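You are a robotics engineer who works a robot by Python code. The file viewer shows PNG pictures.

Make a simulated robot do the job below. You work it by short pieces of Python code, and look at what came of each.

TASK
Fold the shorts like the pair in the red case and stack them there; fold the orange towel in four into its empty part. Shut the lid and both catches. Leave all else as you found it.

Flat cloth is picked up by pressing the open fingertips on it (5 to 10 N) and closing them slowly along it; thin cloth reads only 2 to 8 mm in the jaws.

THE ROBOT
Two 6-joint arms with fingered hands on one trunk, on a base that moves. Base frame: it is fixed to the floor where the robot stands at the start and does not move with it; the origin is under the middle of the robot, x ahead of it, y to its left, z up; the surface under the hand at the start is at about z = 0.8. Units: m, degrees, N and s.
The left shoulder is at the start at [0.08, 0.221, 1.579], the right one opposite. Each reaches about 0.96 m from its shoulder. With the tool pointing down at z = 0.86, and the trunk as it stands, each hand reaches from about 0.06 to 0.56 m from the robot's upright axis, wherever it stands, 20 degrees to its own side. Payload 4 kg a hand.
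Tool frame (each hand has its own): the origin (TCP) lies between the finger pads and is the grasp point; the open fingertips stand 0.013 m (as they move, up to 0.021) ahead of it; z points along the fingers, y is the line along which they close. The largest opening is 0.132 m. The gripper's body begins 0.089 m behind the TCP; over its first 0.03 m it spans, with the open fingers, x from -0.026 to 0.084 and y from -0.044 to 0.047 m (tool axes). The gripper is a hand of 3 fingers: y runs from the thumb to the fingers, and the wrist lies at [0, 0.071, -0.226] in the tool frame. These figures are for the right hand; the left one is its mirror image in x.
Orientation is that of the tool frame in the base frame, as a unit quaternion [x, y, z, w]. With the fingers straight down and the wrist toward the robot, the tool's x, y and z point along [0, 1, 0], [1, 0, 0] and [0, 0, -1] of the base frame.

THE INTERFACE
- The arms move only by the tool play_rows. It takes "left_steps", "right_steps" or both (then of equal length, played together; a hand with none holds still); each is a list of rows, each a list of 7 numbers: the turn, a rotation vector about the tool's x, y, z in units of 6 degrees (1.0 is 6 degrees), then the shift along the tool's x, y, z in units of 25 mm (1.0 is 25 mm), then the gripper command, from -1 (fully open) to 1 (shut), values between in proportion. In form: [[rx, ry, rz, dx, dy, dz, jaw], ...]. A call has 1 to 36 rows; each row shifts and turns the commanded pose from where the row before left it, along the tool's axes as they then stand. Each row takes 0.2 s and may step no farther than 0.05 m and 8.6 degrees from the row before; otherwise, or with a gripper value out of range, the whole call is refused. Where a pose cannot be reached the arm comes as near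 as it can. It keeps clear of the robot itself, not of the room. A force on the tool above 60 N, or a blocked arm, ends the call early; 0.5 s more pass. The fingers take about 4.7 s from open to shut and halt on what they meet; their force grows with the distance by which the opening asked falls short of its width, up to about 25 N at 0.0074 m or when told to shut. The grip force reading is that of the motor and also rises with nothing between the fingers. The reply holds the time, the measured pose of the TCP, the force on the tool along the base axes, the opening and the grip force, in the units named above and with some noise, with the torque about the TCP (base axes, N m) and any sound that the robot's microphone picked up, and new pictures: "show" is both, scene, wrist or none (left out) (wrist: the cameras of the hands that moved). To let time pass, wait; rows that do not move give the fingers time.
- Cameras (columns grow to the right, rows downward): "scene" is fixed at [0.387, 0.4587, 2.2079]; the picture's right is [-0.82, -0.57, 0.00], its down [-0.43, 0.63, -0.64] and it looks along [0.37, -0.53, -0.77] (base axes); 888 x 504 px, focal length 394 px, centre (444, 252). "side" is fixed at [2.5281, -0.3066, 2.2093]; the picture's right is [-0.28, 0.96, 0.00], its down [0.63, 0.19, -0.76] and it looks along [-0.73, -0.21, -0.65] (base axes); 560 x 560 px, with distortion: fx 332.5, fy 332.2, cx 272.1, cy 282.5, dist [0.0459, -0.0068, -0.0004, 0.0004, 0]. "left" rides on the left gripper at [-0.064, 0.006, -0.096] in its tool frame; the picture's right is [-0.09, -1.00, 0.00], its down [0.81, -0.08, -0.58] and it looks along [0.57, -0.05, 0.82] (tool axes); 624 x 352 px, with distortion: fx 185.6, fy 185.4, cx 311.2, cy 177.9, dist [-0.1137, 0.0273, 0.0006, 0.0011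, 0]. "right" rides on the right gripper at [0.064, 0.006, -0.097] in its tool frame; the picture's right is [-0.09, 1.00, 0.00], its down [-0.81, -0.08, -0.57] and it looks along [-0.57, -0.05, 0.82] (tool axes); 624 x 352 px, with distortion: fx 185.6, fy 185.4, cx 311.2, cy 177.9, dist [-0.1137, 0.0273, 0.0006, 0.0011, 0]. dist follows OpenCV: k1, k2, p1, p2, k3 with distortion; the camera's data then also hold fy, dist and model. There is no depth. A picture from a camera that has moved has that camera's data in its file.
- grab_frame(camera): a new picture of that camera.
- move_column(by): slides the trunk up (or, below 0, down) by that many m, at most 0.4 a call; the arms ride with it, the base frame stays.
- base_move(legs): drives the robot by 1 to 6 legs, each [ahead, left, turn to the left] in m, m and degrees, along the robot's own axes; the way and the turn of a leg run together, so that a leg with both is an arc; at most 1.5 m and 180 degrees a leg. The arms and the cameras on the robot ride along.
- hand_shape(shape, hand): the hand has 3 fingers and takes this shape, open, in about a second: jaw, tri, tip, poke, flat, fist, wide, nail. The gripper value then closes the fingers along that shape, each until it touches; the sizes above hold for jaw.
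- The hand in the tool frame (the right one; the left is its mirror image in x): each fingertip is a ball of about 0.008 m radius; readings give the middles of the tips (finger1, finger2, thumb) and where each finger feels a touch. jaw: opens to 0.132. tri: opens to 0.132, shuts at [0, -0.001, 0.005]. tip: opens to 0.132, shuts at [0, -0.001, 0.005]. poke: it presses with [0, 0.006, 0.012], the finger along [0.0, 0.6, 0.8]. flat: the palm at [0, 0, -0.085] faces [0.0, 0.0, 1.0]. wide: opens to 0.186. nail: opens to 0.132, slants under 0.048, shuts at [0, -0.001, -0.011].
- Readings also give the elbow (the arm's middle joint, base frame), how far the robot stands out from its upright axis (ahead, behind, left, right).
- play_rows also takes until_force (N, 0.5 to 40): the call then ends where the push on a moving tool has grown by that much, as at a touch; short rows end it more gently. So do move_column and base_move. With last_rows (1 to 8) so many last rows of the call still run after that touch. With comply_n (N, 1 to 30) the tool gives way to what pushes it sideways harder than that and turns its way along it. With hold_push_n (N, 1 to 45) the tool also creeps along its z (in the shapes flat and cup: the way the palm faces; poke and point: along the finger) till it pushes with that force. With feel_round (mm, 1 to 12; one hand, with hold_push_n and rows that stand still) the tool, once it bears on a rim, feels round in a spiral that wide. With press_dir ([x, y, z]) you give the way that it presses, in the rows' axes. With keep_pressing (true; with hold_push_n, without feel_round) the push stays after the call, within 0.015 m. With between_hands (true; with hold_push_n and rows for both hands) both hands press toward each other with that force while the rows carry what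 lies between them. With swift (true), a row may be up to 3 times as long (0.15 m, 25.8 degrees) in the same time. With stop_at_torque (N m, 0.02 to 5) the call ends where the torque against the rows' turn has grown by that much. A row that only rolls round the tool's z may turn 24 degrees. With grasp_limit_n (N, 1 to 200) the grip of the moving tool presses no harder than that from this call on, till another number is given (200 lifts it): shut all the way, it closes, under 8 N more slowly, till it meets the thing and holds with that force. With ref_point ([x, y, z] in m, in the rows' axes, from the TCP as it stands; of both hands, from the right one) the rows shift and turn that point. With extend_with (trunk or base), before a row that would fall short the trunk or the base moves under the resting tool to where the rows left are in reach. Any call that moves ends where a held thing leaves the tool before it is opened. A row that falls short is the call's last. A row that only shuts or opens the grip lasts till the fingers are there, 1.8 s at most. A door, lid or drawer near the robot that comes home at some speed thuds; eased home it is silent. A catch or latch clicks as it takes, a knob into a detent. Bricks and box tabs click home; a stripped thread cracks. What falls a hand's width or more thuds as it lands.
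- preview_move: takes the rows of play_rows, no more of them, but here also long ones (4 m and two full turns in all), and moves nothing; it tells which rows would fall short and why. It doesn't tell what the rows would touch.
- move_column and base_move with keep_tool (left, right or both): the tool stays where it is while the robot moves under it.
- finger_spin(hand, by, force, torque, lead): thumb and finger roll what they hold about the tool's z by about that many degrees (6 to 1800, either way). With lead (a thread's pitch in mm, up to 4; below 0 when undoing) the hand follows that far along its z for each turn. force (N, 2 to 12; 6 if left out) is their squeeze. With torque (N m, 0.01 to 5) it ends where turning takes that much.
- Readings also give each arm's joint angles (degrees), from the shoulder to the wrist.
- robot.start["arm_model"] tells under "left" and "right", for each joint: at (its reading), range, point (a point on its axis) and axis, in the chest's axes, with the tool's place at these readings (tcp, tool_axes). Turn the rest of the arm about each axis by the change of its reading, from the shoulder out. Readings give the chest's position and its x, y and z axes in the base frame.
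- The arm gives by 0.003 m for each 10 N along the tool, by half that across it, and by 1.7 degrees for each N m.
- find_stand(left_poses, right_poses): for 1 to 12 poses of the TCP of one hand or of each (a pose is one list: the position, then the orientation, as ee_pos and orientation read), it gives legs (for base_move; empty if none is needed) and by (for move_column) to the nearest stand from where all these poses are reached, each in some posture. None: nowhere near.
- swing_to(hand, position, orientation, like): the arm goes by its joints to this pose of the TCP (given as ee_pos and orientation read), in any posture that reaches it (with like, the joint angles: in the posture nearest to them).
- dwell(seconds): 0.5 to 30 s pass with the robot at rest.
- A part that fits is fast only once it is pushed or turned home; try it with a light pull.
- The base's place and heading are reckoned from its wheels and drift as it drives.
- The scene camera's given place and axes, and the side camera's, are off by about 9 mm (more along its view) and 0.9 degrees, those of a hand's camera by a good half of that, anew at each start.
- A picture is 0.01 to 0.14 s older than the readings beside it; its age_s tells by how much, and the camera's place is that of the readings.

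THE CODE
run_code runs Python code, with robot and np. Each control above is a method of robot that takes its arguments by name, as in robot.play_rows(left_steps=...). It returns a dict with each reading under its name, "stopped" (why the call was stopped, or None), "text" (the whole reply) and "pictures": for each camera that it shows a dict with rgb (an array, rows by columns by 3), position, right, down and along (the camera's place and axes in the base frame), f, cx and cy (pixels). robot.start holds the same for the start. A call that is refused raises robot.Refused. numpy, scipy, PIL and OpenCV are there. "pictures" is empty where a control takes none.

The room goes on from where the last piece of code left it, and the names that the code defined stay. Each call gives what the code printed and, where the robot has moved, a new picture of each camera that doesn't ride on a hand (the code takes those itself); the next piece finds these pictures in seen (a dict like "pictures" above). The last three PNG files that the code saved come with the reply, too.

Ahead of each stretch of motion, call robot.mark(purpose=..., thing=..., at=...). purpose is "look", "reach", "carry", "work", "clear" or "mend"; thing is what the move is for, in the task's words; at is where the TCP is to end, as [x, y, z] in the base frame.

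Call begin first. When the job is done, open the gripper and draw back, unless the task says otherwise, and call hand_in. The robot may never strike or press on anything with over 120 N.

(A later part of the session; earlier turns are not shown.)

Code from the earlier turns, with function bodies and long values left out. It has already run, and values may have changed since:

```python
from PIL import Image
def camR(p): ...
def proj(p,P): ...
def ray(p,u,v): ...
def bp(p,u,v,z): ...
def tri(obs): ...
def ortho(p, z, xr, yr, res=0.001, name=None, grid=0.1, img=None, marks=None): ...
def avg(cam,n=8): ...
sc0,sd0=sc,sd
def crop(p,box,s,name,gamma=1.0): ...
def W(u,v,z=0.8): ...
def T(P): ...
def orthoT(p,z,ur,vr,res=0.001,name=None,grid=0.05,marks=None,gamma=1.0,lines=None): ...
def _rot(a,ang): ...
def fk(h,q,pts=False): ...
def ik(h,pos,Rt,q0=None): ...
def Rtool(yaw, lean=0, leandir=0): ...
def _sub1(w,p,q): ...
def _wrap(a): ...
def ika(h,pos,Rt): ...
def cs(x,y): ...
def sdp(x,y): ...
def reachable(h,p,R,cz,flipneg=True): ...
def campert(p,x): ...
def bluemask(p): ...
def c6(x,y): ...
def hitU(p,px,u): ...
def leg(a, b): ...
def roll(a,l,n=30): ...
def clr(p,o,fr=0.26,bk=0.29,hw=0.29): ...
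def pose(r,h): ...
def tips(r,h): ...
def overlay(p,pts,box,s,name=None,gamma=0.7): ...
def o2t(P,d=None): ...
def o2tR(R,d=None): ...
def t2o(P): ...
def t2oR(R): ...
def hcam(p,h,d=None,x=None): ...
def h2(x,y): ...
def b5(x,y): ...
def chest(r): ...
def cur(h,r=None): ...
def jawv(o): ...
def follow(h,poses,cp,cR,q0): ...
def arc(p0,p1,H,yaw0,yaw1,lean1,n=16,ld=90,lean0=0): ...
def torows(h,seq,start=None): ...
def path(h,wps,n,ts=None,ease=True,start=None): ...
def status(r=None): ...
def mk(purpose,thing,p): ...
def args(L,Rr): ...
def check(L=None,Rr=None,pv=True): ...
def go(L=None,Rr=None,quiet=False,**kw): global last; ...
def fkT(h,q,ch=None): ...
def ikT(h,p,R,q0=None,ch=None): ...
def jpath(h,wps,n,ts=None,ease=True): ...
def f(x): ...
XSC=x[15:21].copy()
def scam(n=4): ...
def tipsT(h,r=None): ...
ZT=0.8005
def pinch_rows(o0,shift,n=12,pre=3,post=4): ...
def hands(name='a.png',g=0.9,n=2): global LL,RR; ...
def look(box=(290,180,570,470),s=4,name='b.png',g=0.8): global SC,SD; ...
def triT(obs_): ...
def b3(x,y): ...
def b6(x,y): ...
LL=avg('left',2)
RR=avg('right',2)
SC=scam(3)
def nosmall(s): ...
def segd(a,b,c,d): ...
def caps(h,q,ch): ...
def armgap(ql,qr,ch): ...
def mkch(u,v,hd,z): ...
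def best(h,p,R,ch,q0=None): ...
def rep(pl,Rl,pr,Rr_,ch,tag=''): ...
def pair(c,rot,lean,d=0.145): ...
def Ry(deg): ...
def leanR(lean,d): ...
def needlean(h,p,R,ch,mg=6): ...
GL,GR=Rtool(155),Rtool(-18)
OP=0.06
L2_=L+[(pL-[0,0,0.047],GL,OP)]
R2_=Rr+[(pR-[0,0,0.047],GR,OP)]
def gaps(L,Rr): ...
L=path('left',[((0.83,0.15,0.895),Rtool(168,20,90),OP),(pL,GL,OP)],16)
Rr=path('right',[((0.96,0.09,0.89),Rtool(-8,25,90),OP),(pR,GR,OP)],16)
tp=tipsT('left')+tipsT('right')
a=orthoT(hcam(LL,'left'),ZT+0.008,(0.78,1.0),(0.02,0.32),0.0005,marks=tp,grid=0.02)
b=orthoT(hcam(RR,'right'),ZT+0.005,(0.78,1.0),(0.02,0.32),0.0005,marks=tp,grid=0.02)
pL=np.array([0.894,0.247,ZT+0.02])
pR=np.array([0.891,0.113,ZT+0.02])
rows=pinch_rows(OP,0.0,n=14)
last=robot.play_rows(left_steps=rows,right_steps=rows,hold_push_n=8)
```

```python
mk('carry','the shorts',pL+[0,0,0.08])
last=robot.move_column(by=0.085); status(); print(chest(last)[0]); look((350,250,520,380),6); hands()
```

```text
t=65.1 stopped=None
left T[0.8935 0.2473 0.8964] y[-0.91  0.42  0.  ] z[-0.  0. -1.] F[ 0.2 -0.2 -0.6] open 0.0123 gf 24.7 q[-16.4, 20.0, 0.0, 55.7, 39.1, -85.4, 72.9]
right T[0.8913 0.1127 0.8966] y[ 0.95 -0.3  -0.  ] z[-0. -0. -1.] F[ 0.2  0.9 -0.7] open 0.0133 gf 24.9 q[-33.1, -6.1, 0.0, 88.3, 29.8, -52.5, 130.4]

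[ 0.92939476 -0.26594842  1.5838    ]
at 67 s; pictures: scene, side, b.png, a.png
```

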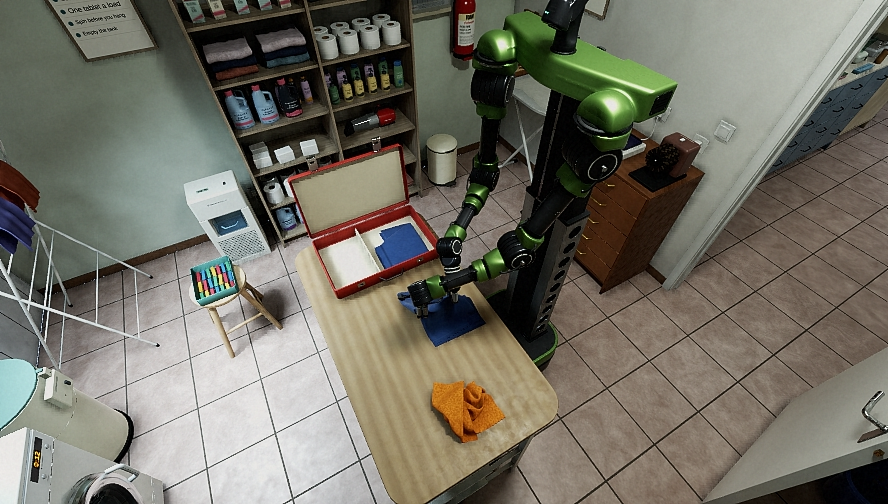

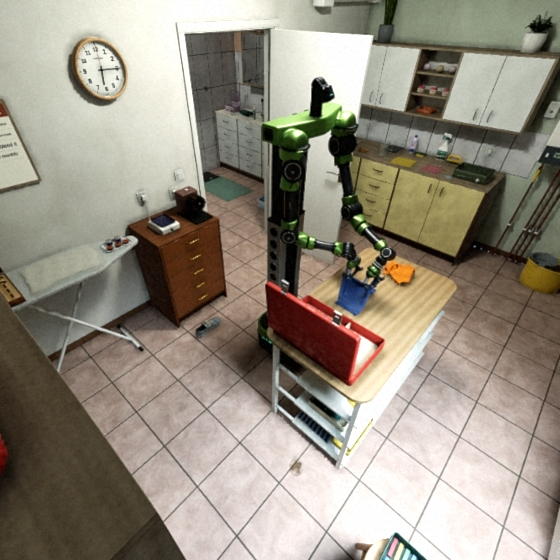

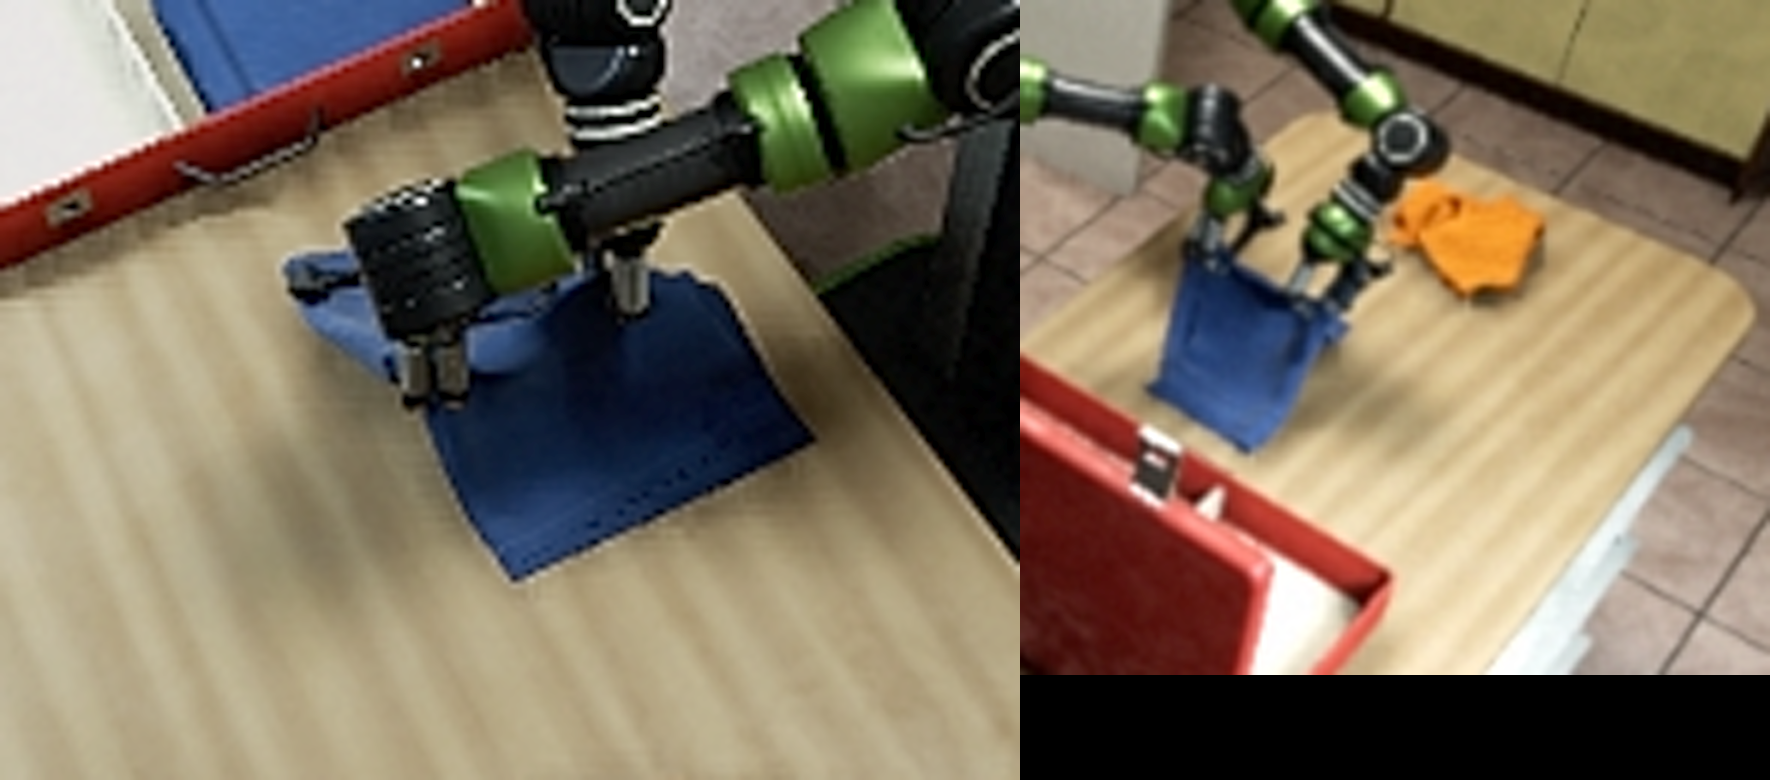

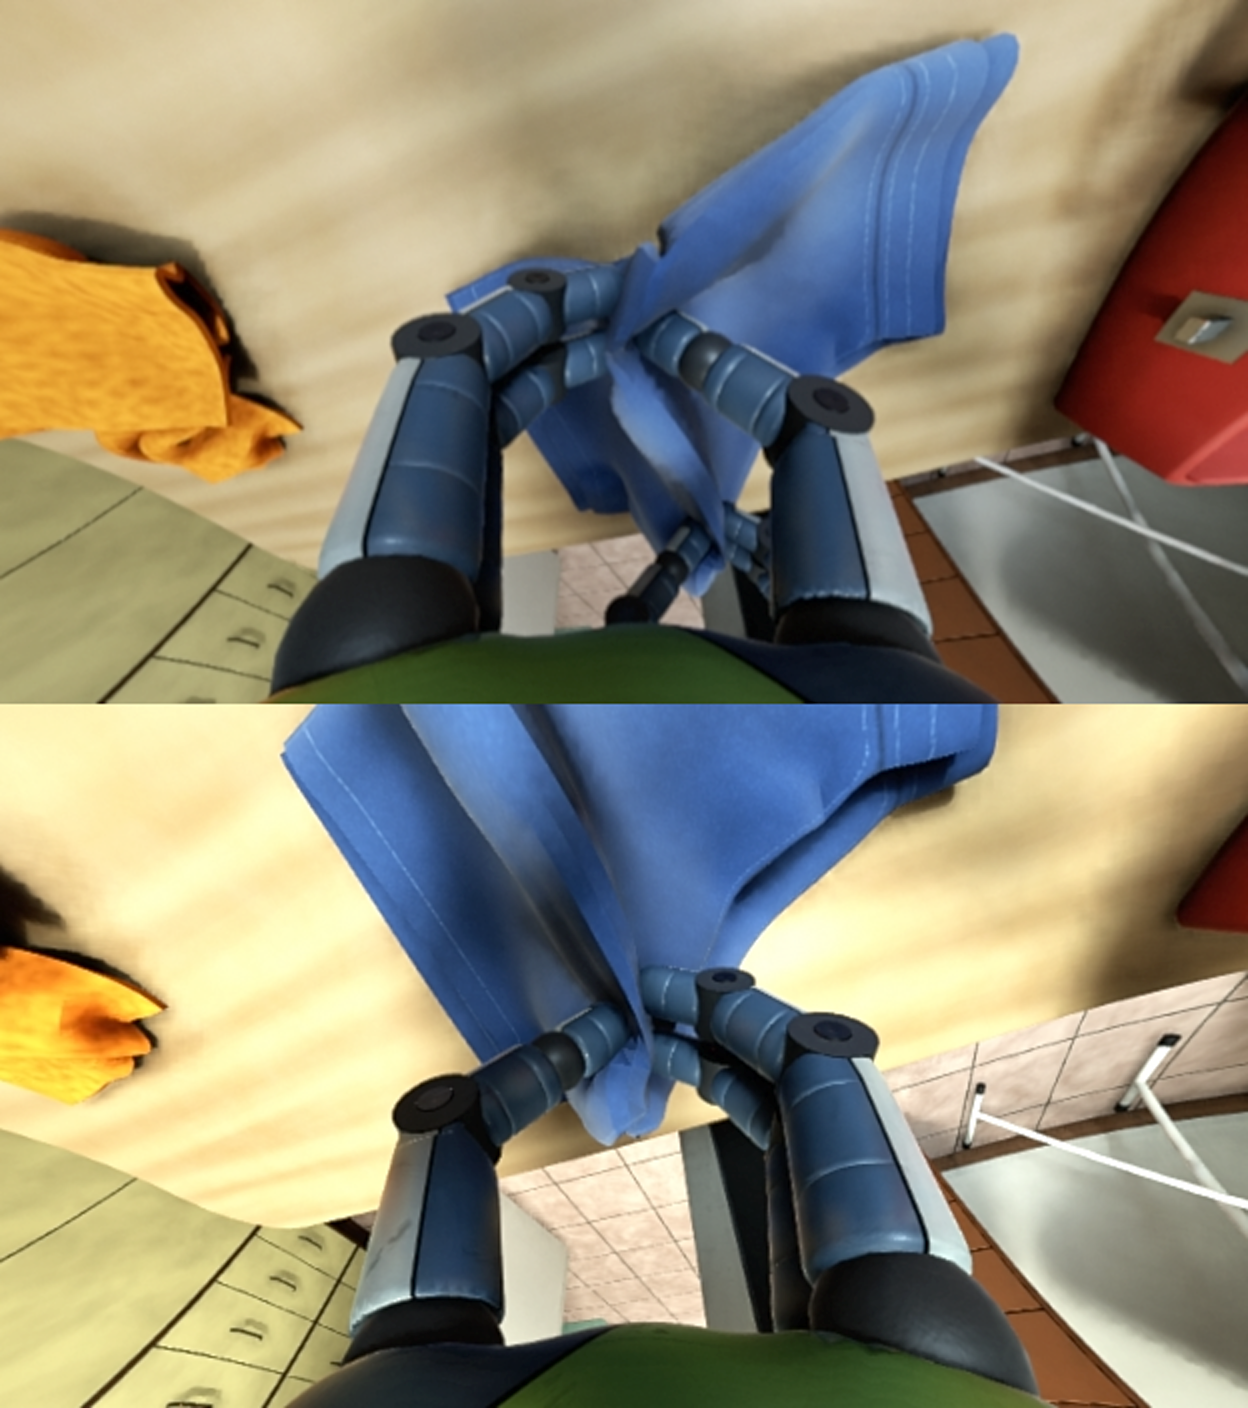

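```python
LIDPTS=np.array([[1.47+0.04*t+dt,v,0.87+0.32*t] for t in np.linspace(0,1,17) for v in np.linspace(0.0,0.505,22) for dt in (0,0.03)]+[[1.53,v,z] for v in (0.095,0.11,0.125,0.375,0.39,0.405) for z in (1.21,1.235,1.26)])
def obsgap(h,q,ch,pts=None):
    pts=LIDPTS if pts is None else pts; g=9
    for a,b,r in caps(h,q,ch):
        t=np.clip((pts-a)@(b-a)/max((b-a)@(b-a),1e-9),0,1); g=min(g,np.linalg.norm(pts-(a+t[:,None]*(b-a)),axis=1).min()-r)
    return g
D=0.1355
def carry(c,rot,lr,ll=0,ld=None,slip=15):
    a=Ry(rot)@np.array([0.001,D/2,0]); c=np.array(c,float)
    ld=(115-15*rot/90) if ld is None else ld
    return (c+a,leanR(ll,90)@Rtool(155+rot*(90-slip)/90),0),(c-a,leanR(lr,ld)@Rtool(-18+rot),0)
kf=[carry((0.896,0.19,1.0),4,0),carry((0.915,0.215,1.07),42,16),carry((0.965,0.25,1.085),90,44,10)]
L=path('left',[k[0] for k in kf],26,ts=[0.27,0.62,1]); Rr=path('right',[k[1] for k in kf],26,ts=[0.27,0.62,1])
check(L,Rr); print(gaps(L,Rr)); print([round(float(np.linalg.norm(a[0]-b[0])),3) for a,b in zip(L,Rr)])
ch3=mkch(1.255,-0.266,91.2,1.584)
for c,lr,ll in (((1.3,0.25,1.085),44,10),((1.3,0.26,0.98),35,10),((1.3,0.17,0.92),30,15),((1.3,0.08,0.865),25,15)):
    a,b=carry(c,90,lr,ll); ql,ml=best('left',a[0],a[1],ch3); qr,mr=best('right',b[0],b[1],ch3)
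    print(c,round(ml),round(mr),round(armgap(ql,qr,ch3),3),round(obsgap('right',qr,ch3),3),ql.round(),qr.round())
```

```text
left margin [28, 27, 25, 23, 22, 20, 18, 17, 17, 18, 19, 20, 21, 22, 24, 26, 30, 33, 36, 36, 31, 27, 23, 19, 16, 13] maxstep mm 14 deg 5.1 dq 4.0 qend [-24.   2.   0. 109.  10. -64. 159.]
right margin [41, 41, 40, 39, 39, 39, 39, 39, 40, 38, 35, 31, 27, 23, 20, 17, 15, 13, 12, 11, 11, 11, 11, 12, 12, 13] maxstep mm 16 deg 6.9 dq 7.0 qend [  -9.   -6.    0.  116.   18. -102.   27.]
every row is in reach
[20, 21, 22, 22, 22, 22, 22, 21, 23, 25, 27, 30, 34, 39, 44, 45, 45, 44, 43, 42, 41, 40, 40, 40, 40, 40]
[0.135, 0.136, 0.137, 0.137, 0.137, 0.137, 0.136, 0.136, 0.135, 0.133, 0.132, 0.132, 0.132, 0.134, 0.135, 0.135, 0.135, 0.134, 0.133, 0.133, 0.132, 0.132, 0.133, 0.133, 0.134, 0.136]
(1.3, 0.25, 1.085) 11 13 0.04 0.034 [-25.   2.   0. 109.   9. -64. 161.] [  -8.   -6.    0.  116.   18. -102.   26.]
(1.3, 0.26, 0.98) 16 19 0.032 0.015 [-24.   2.   0.  91.  11. -46. 156.] [ -8.  -1.   0.  96.  18. -96.  23.]
(1.3, 0.17, 0.92) 5 23 0.028 0.021 [-32. -11.   0.  93.   1. -30. 167.] [-11. -10.   0.  96.  18. -92.  25.]
(1.3, 0.08, 0.865) 12 29 0.025 0.019 [ -44.  -19.    0.   90.  -26.  -21. -160.] [-15. -18.   0.  94.  19. -86.  27.]
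at 70 s; pictures: scene, side
```

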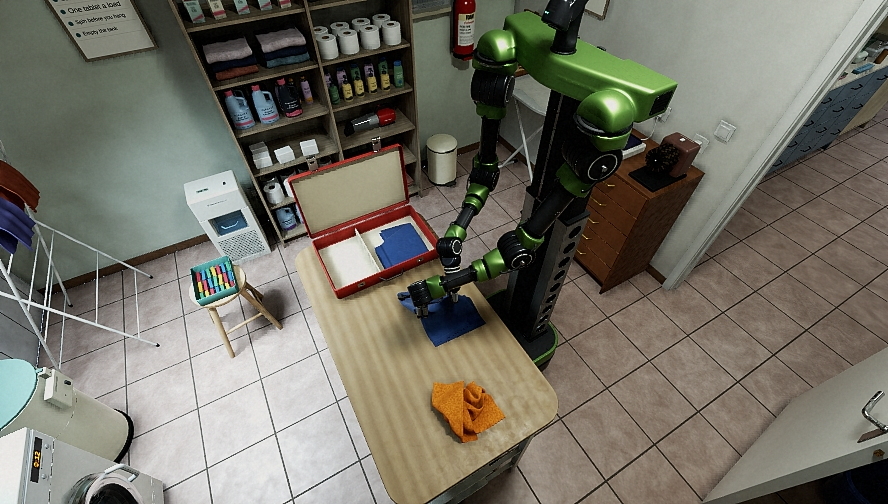

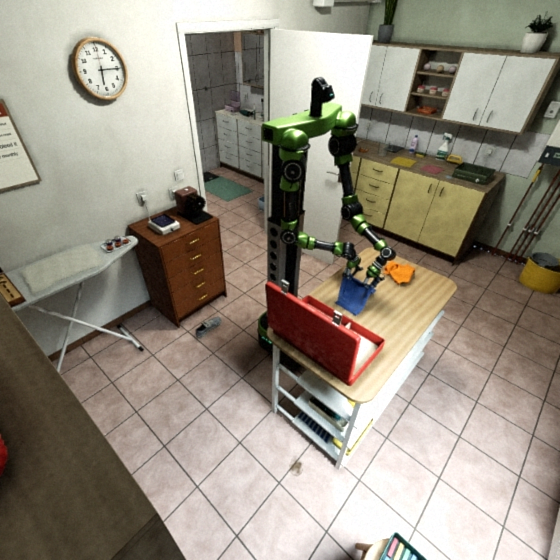

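```python
for u0 in (1.2,1.23):
  ch3=mkch(u0,-0.266,91.2,1.584)
  for c,lr,ll in (((1.3,0.25,1.085),44,0),((1.3,0.26,0.98),35,0),((1.3,0.17,0.92),30,0),((1.3,0.08,0.865),25,0)):
    a,b=carry(c,90,lr,ll,88,22); ql,ml=best('left',a[0],a[1],ch3); qr,mr=best('right',b[0],b[1],ch3)
    print(u0,c,round(ml),round(mr),round(armgap(ql,qr,ch3),3),round(obsgap('right',qr,ch3),3),ql.round(),qr.round())
kf=[carry((0.896,0.19,1.0),4,0),carry((0.925,0.215,1.07),42,16,0,105,22),carry((1.01,0.25,1.085),90,44,0,88,22)]
L=path('left',[k[0] for k in kf],26,ts=[0.27,0.62,1]); Rr=path('right',[k[1] for k in kf],26,ts=[0.27,0.62,1])
check(L,Rr); g=gaps(L,Rr); print(g)
```

```text
1.2 (1.3, 0.25, 1.085) 12 11 0.038 0.074 [-28.  11.   0.  99.  13. -73. 160.] [  -5.   -7.    0.  118.   10. -104.   23.]
1.2 (1.3, 0.26, 0.98) 17 17 0.029 0.053 [-28.  11.   0.  82.  16. -56. 155.] [ -4.  -2.   0.  97.  11. -98.  21.]
1.2 (1.3, 0.17, 0.92) 12 21 0.025 0.046 [-34.  -0.   0.  86.  13. -47. 160.] [ -5. -12.   0.  98.  11. -94.  22.]
1.2 (1.3, 0.08, 0.865) 1 27 0.022 0.039 [-43.  -9.   0.  85.   6. -37. 171.] [ -7. -20.   0.  96.  13. -88.  22.]
1.23 (1.3, 0.25, 1.085) 15 12 0.038 0.057 [-25.  10.   0. 102.  16. -74. 157.] [ -10.   -6.    0.  117.    9. -103.   28.]
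1.23 (1.3, 0.26, 0.98) 21 18 0.029 0.039 [-24.   9.   0.  84.  18. -58. 151.] [ -9.  -1.   0.  96.  11. -97.  26.]
1.23 (1.3, 0.17, 0.92) 17 23 0.025 0.046 [-30.  -2.   0.  88.  16. -48. 155.] [-11. -11.   0.  97.  12. -92.  27.]
1.23 (1.3, 0.08, 0.865) 8 29 0.022 0.04 [-38. -12.   0.  88.  11. -37. 164.] [-14. -19.   0.  95.  14. -86.  29.]
left margin [28, 27, 25, 23, 22, 20, 18, 17, 17, 18, 18, 19, 20, 21, 23, 25, 27, 29, 31, 33, 32, 27, 23, 20, 16, 14] maxstep mm 14 deg 4.5 dq 5.0 qend [-26.  11.   0. 101.  15. -74. 158.]
right margin [41, 41, 40, 39, 39, 39, 39, 39, 40, 38, 35, 31, 27, 23, 19, 16, 13, 11, 9, 8, 8, 8, 9, 9, 10, 11] maxstep mm 17 deg 7.0 dq 7.0 qend [  -8.   -6.    0.  117.    9. -104.   26.]
every row is in reach
[20, 21, 22, 22, 22, 22, 22, 21, 22, 24, 26, 28, 32, 37, 42, 45, 45, 44, 43, 41, 40, 39, 38, 38, 38, 38]
at 71 s; pictures: scene, side
```

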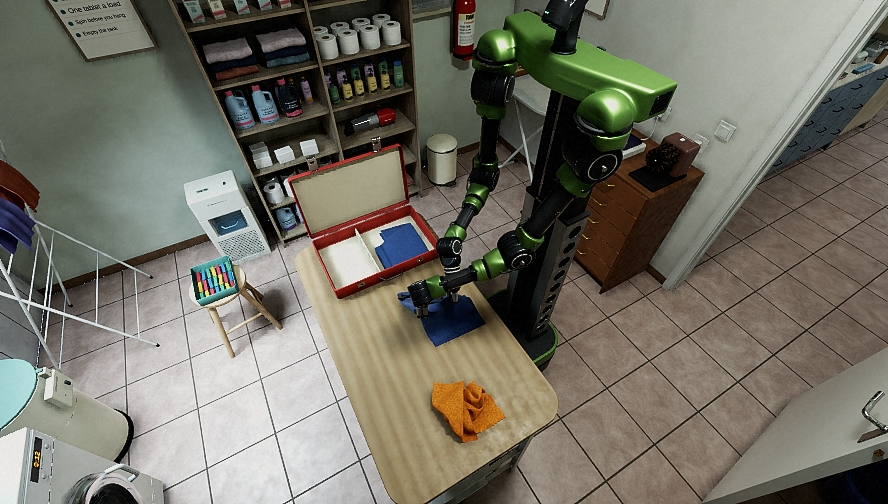

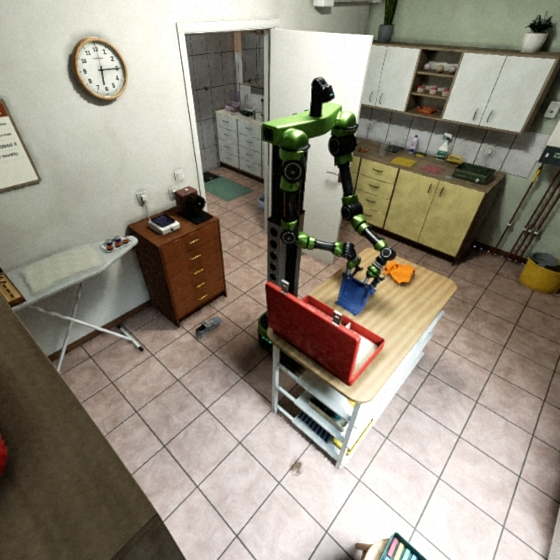

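```python
mk('carry','the shorts',L[-1][0])
go(L,Rr); look((330,190,530,390),5); hands()
```

```text
t=76.6 stopped=None
left T[0.9433 0.2507 1.0857] y[-0.73 -0.68 -0.  ] z[ 0.01 -0.   -1.  ] F[2.1 0.4 0.1] open 0.0115 gf 24.5 q[-26.5, 10.3, 0.0, 101.4, 14.9, -74.1, 158.6]
right T[1.0782 0.2486 1.085 ] y[0.3  0.68 0.67] z[ 0.03  0.69 -0.72] F[-3.5  0.4 -2. ] open 0.0126 gf 24.9 q[-8.4, -6.9, 0.0, 118.2, 8.7, -103.8, 26.7]
left joints allow a turn about the tool's z of: [80.0, -10.0]
right joints allow a turn about the tool's z of: [130.0, -200.0]
at 77 s; pictures: scene, side, b.png, a.png
```

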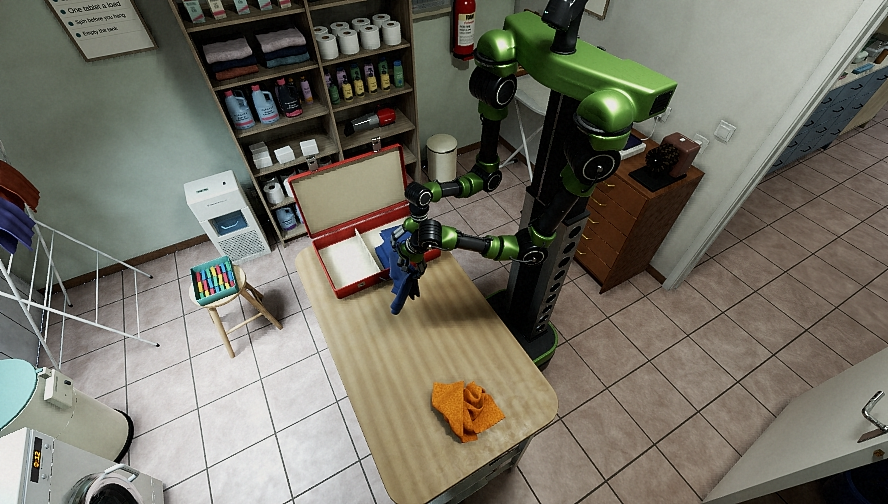

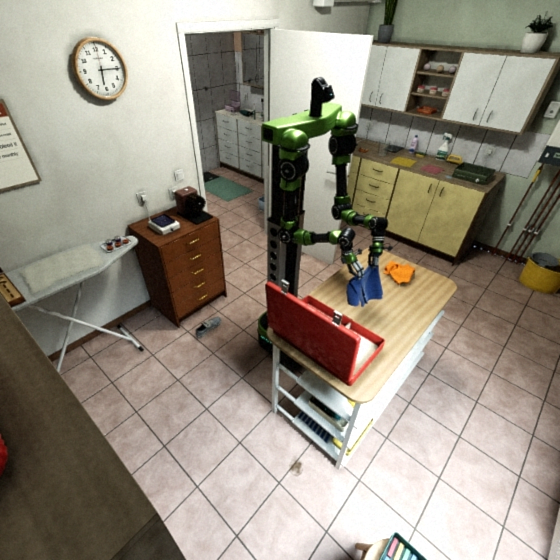

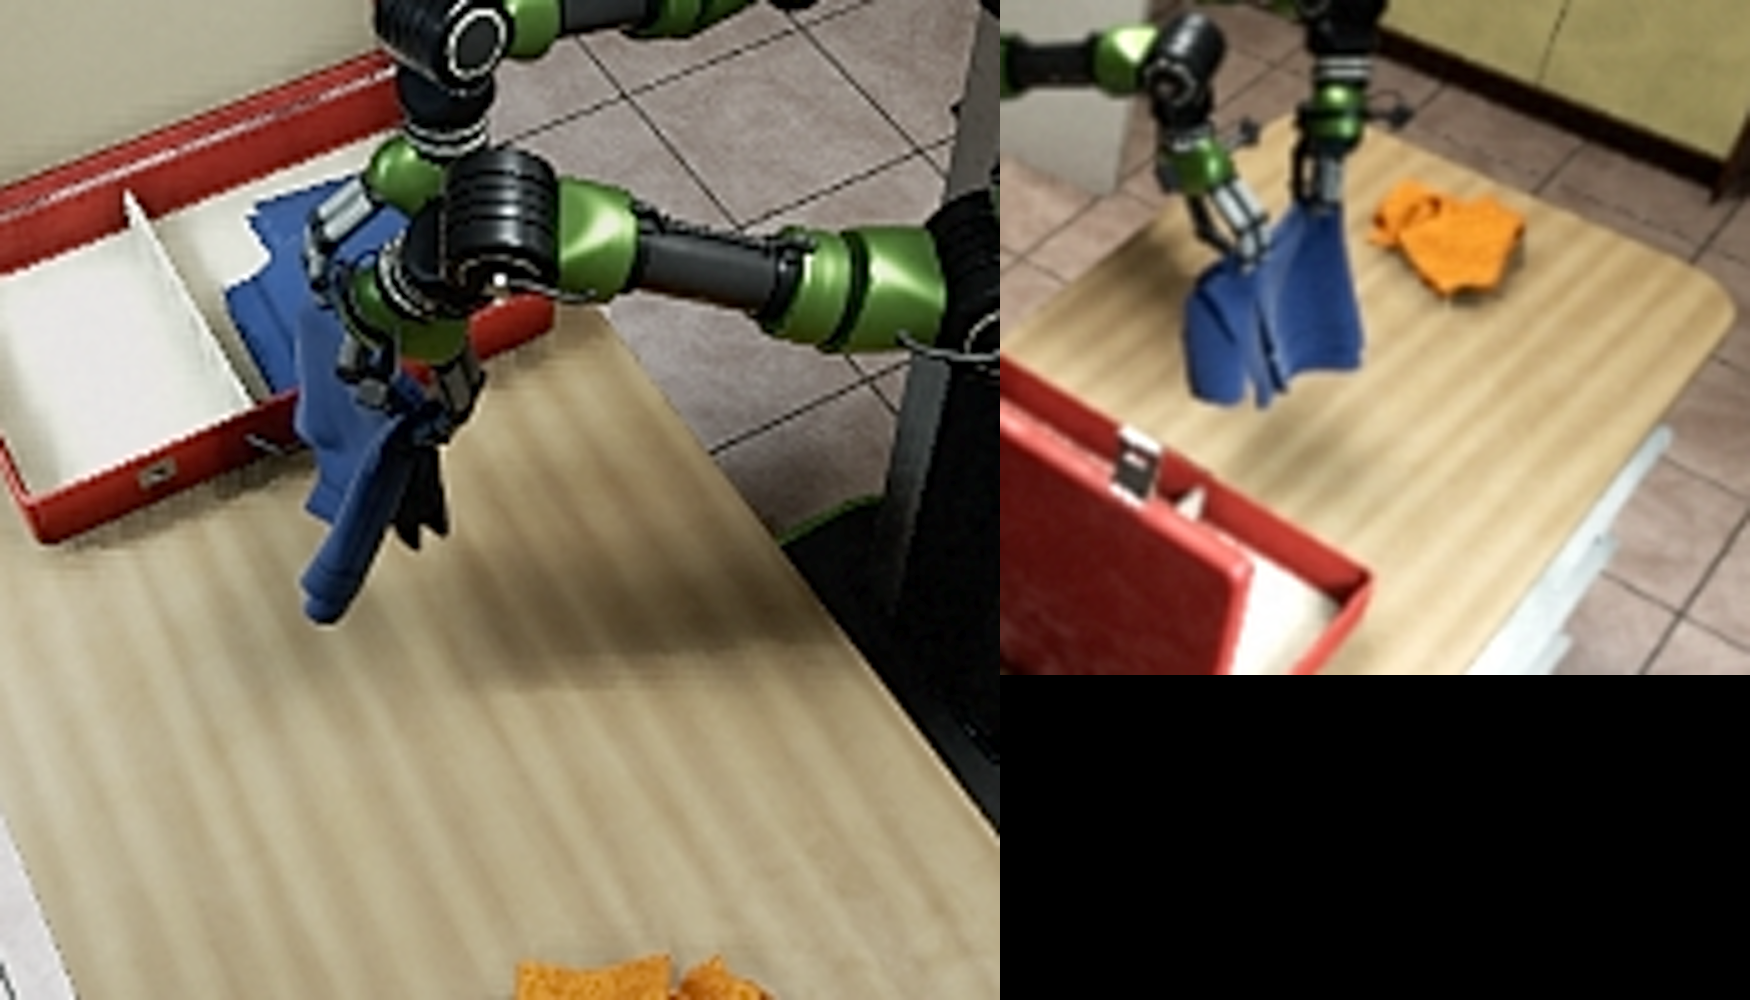

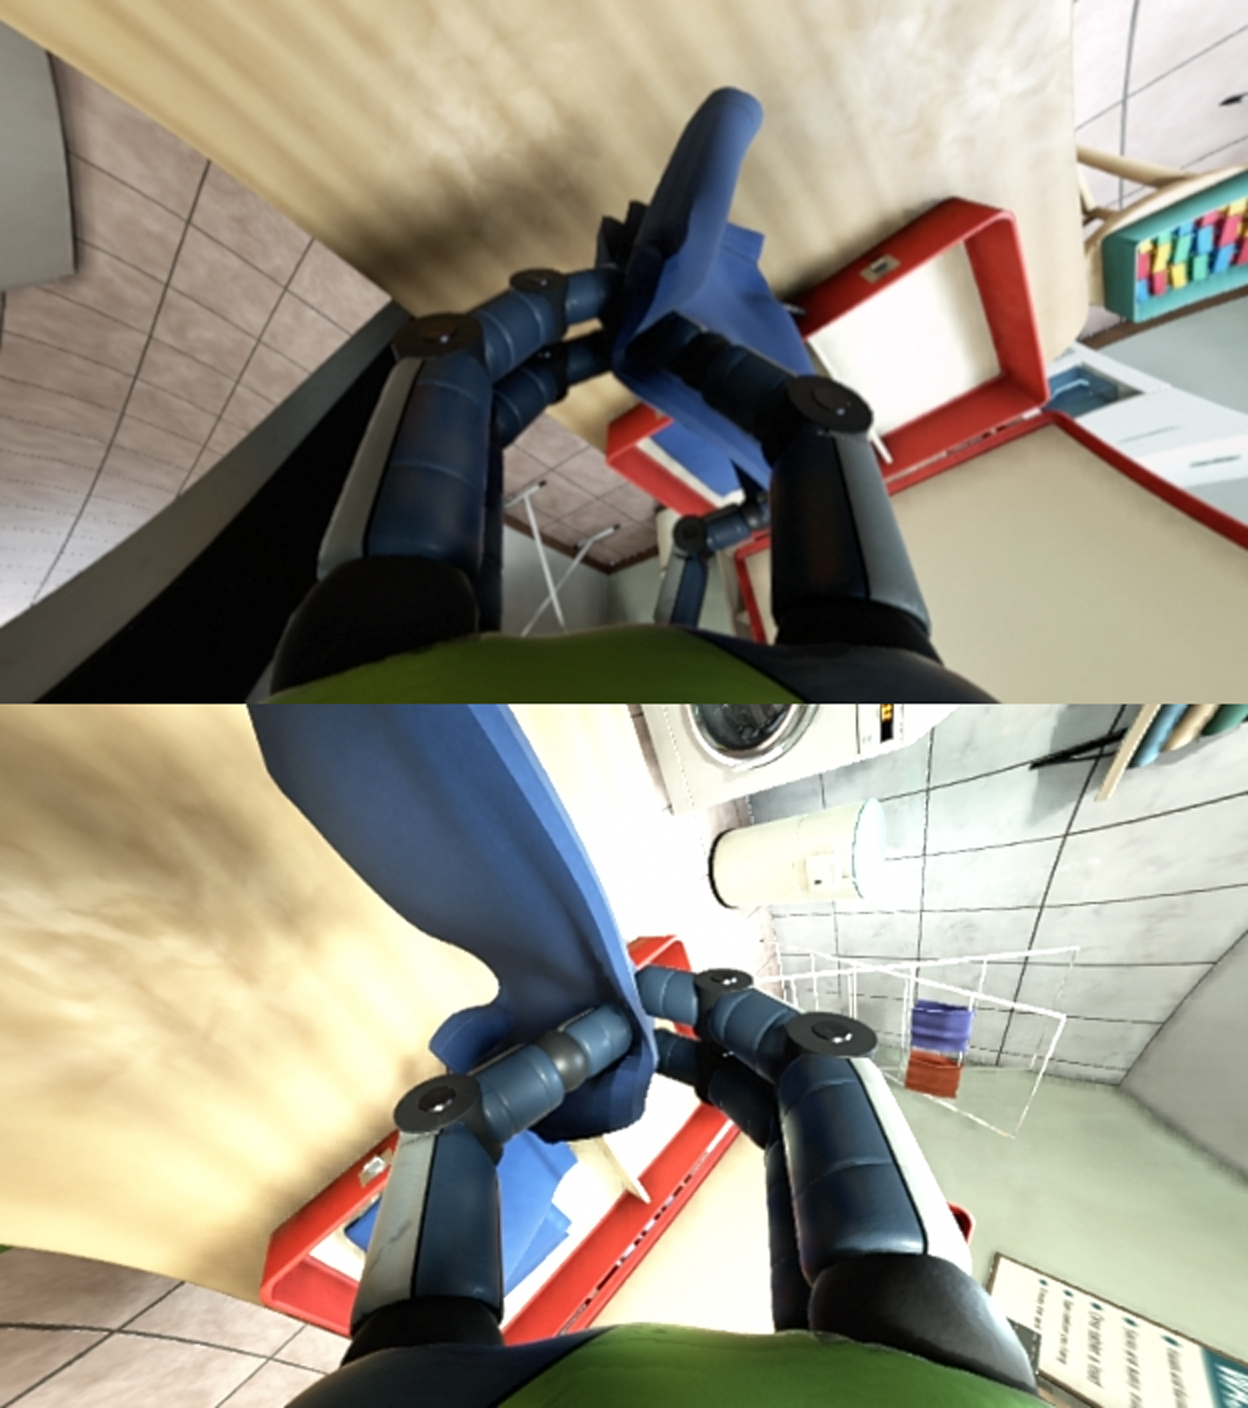

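```python
lc,rc=hcam(LL,'left'),hcam(RR,'right')
def s5(x,y): return (330+x/5-.4,190+y/5-.4)
def d5(x,y,off=1000): return (310+(x-off)/5-.4,225+y/5-.4)
print('tube end',triT([(SC,*s5(322,615)),(SD,*d5(1360,365)),(lc,*h2(735,95))]))
print('waist outer',triT([(SC,*s5(306,510)),(lc,*h2(764,235))]))
print('inner hem a',triT([(SC,*s5(415,547)),(lc,*h2(636,202))]),'b',triT([(SC,*s5(444,535)),(lc,*h2(607,216))]))
print('outer hem',triT([(SD,*d5(1192,392)),(rc,*h2(432,1045))]),triT([(SD,*d5(1240,403)),(rc,*h2(432,1045))]))
s0=campert(sc0,XSC)
print('divider back top',triT([(s0,*cs(452,590)),(rc,*h2(648,1200)),(lc,*h2(888,460))]))
print('model waist corner',triT([(s0,350+250/10-.45,205+432/10-.45),(rc,*h2(577,1158))]))
print('model hem corner',triT([(s0,350+313/10-.45,205+258/10-.45),(rc,*h2(570,1232))]))
print('rim front right',triT([(s0,*cs(962,692)),(lc,*h2(607,455)),(rc,*h2(268,1303))]))
print('rim front left',triT([(s0,*cs(337,965)),(lc,*h2(1012,213))]))
print('rim back left',triT([(s0,*cs(195,668)),(lc,*h2(1047,398))]))
crop(RR,(110,180,400,352),4,'c.png',1.3)
```

```text
tube end (array([0.9391, 0.3493, 0.8993]), array([0.005 , 0.0038, 0.0016]))
waist outer (array([1.0312, 0.3146, 0.9035]), array([0.0007, 0.0007]))
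inner hem a (array([0.9461, 0.259 , 0.9191]), array([0.0002, 0.0002])) b (array([0.9378, 0.2387, 0.9303]), array([0.0015, 0.0015]))
outer hem (array([1.0996, 0.2242, 0.888 ]), array([0.0081, 0.0081])) (array([1.0897, 0.2491, 0.8917]), array([0.0347, 0.0347]))
divider back top (array([1.4804, 0.2979, 0.8488]), array([0.0034, 0.0021, 0.0012]))
model waist corner (array([1.3381, 0.2605, 0.829 ]), array([0.0011, 0.0011]))
model hem corner (array([1.4225, 0.1918, 0.8289]), array([0.0031, 0.0031]))
rim front right (array([ 1.1982, -0.0088,  0.8331]), array([0.0021, 0.0024, 0.0012]))
rim front left (array([1.1717, 0.5004, 0.8728]), array([0.0019, 0.0019]))
rim back left (array([1.4829, 0.5012, 0.8675]), array([0.0036, 0.0036]))
at 77 s; pictures: c.png
```

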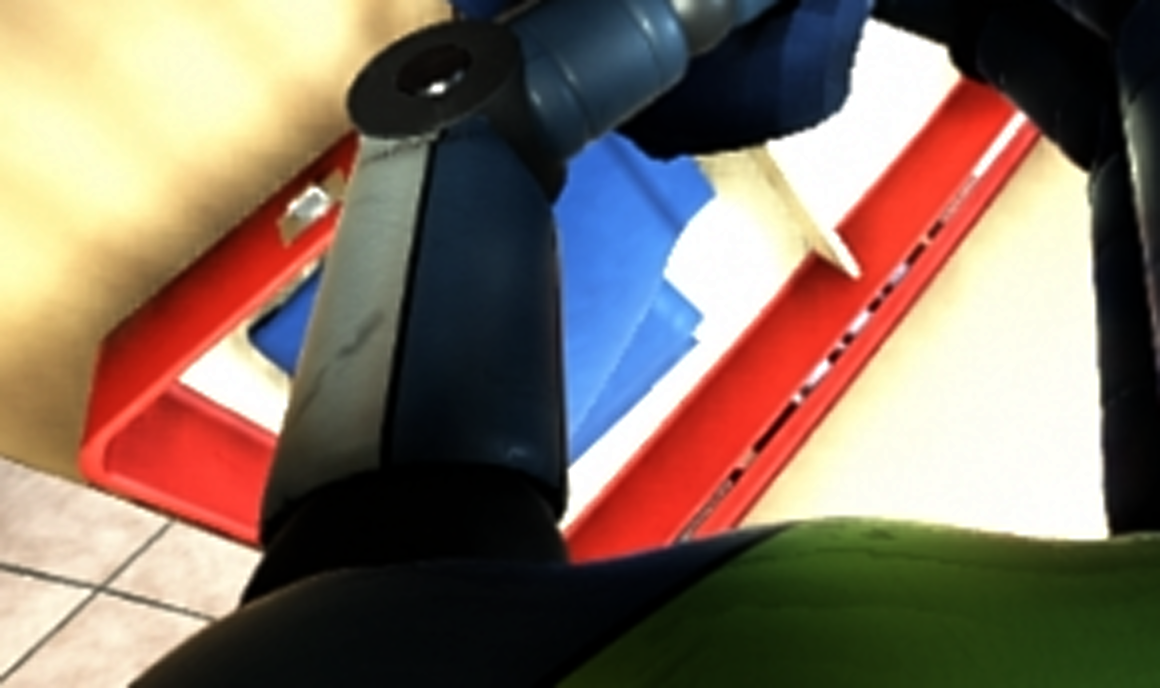

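```python
mk('carry','the shorts',(1.233,0.255,1.085))
last=robot.base_move(legs=[[0,-0.288,0]]); status(); print(chest(last)[0]); look((300,140,500,340),5); hands()
```

```text
t=79.9 stopped=None
left T[1.2316 0.2597 1.0856] y[-0.74 -0.68 -0.  ] z[ 0. -0. -1.] F[ 2.5  0.4 -0.8] open 0.0115 gf 25.1 q[-26.5, 10.3, 0.0, 101.3, 15.0, -74.1, 158.5]
right T[1.3663 0.2572 1.0847] y[0.3  0.68 0.67] z[ 0.03  0.69 -0.72] F[-2.9  0.5 -2.4] open 0.0126 gf 24.8 q[-8.3, -6.9, 0.0, 118.2, 8.9, -104.0, 26.8]

[ 1.21911945 -0.25693458  1.5834    ]
at 82 s; pictures: scene, side, b.png, a.png
```

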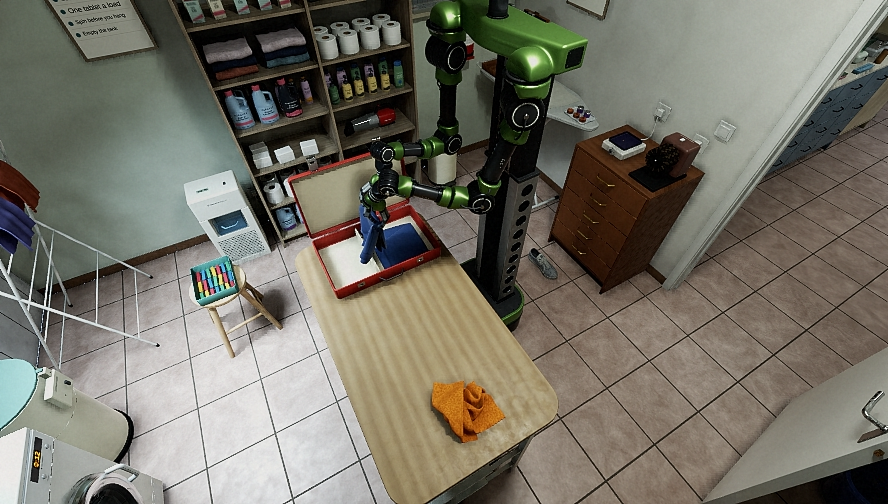

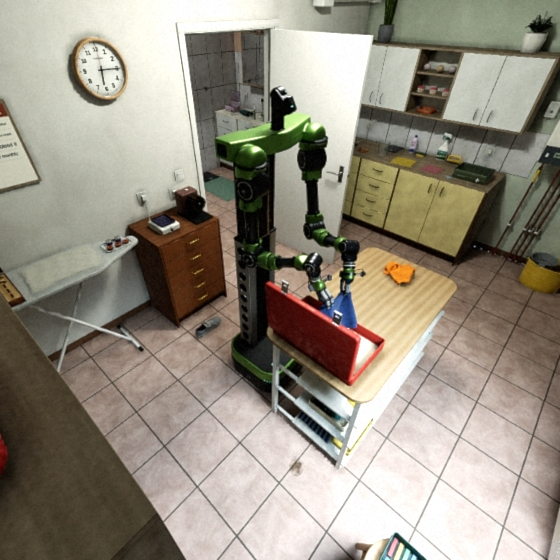

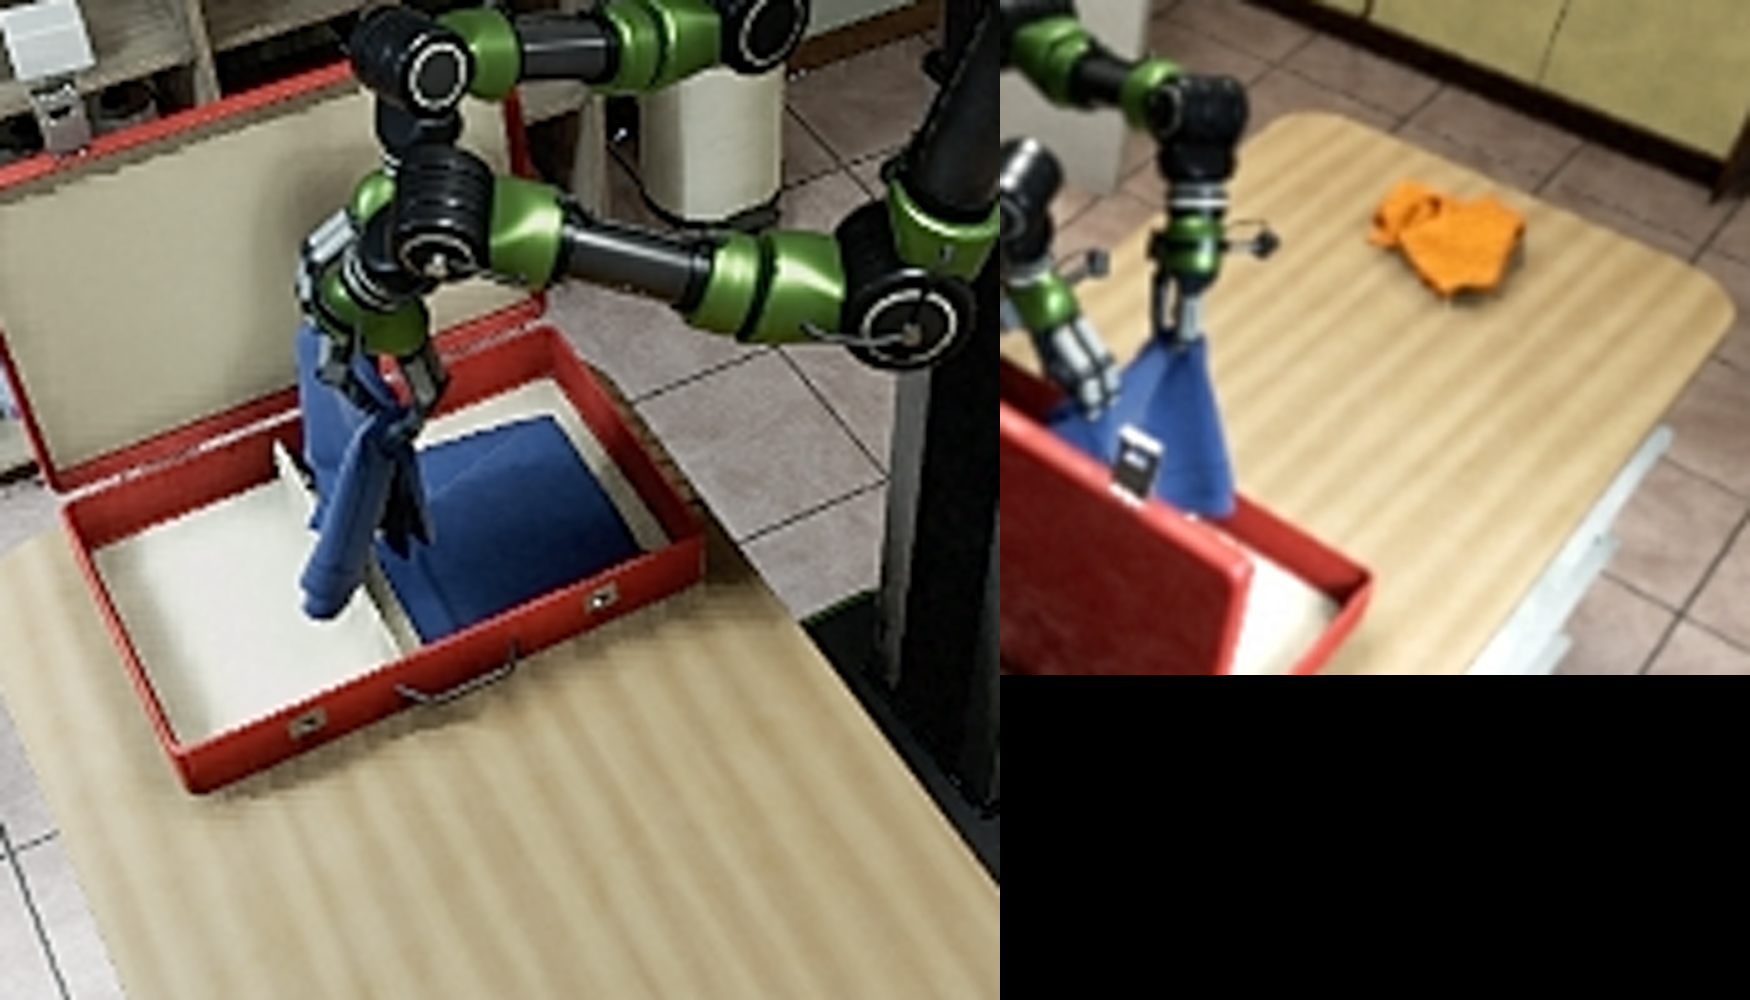

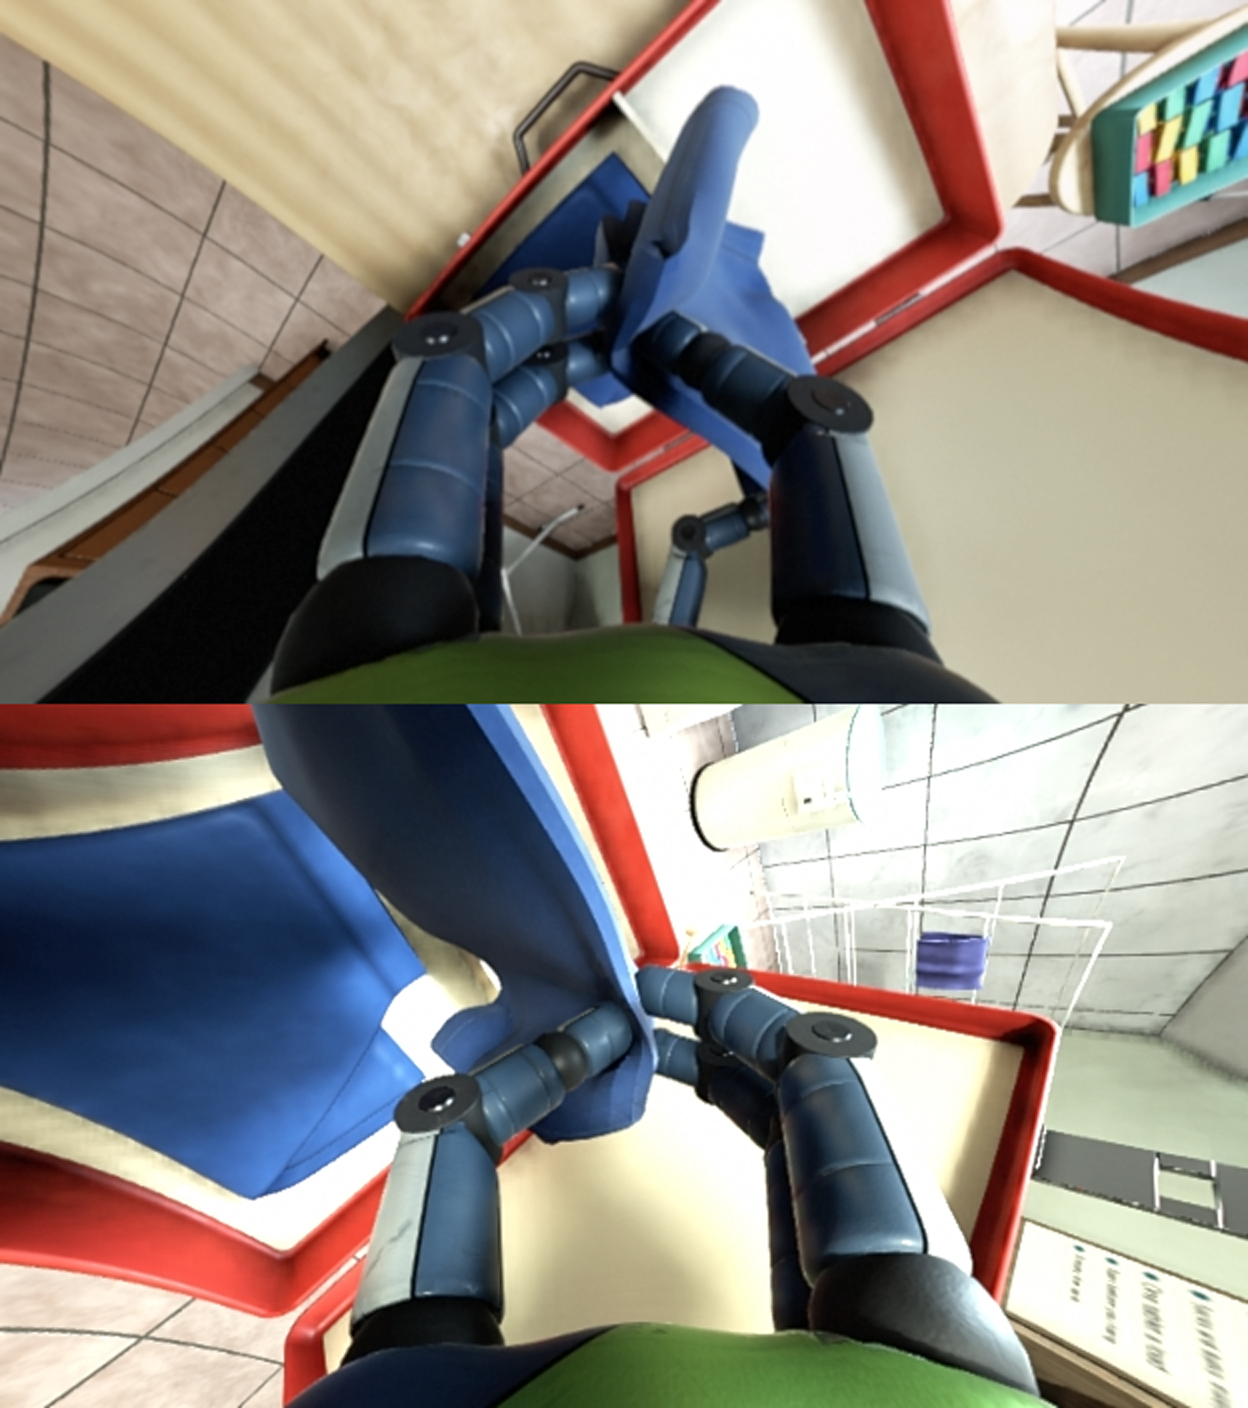

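```python
lc,rc=hcam(LL,'left'),hcam(RR,'right'); Lc1,Rc1=lc,rc
s0=campert(sc0,XSC)
print('model waist outer',triT([(s0,350+250/10-.45,205+432/10-.45),(rc,*h2(426,973))]))
print('model waist inner (left cam)',T(bp(lc,*h2(613,153),0.822)))
print('model fold outer',triT([(s0,350+603/10-.45,205+182/10-.45),(rc,*h2(255,1197)),(lc,*h2(603,406))]))
print('rim back right',triT([(s0,*cs(783,450)),(rc,*h2(280,1312)),(lc,*h2(615,468))]))
print('floor back right',triT([(s0,*cs(780,513)),(rc,*h2(286,1250)),(lc,*h2(613,437))]))
print('floor back left',triT([(s0,*cs(228,722)),(lc,*h2(945,216))]))
print('rim back left',triT([(s0,*cs(195,668)),(lc,*h2(998,236))]))
print('lid top left',triT([(s0,*cs(52,300)),(rc,*h2(1053,1025))]))
a=orthoT(lc,0.864,(1.1,1.55),(-0.05,0.55),0.001); b=orthoT(rc,0.864,(1.1,1.55),(-0.05,0.55),0.001); c=orthoT(s0,0.864,(1.1,1.55),(-0.05,0.55),0.001)
a2=orthoT(lc,0.822,(1.1,1.55),(-0.05,0.55),0.001); b2=orthoT(rc,0.822,(1.1,1.55),(-0.05,0.55),0.001); c2=orthoT(s0,0.822,(1.1,1.55),(-0.05,0.55),0.001)
Image.fromarray(np.vstack([np.hstack([a,b,c]),np.hstack([a2,b2,c2])])).save('a.png')
```

```text
model waist outer (array([1.3551, 0.2602, 0.8141]), array([0.0043, 0.0043]))
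model waist inner (left cam) [1.20539874 0.26940461 0.822     ]
model fold outer (array([1.4247, 0.0411, 0.8025]), array([0.0049, 0.0043, 0.0038]))
rim back right (array([ 1.4967, -0.0017,  0.845 ]), array([0.0046, 0.0049, 0.0033]))
floor back right (array([1.4755, 0.0161, 0.8048]), array([0.004 , 0.0054, 0.0052]))
floor back left (array([1.4701, 0.491 , 0.8147]), array([0.0014, 0.0014]))
rim back left (array([1.4827, 0.4988, 0.8686]), array([0.0022, 0.0022]))
lid top left (array([1.5276, 0.4991, 1.1894]), array([0.0044, 0.0044]))
at 82 s; pictures: a.png
```

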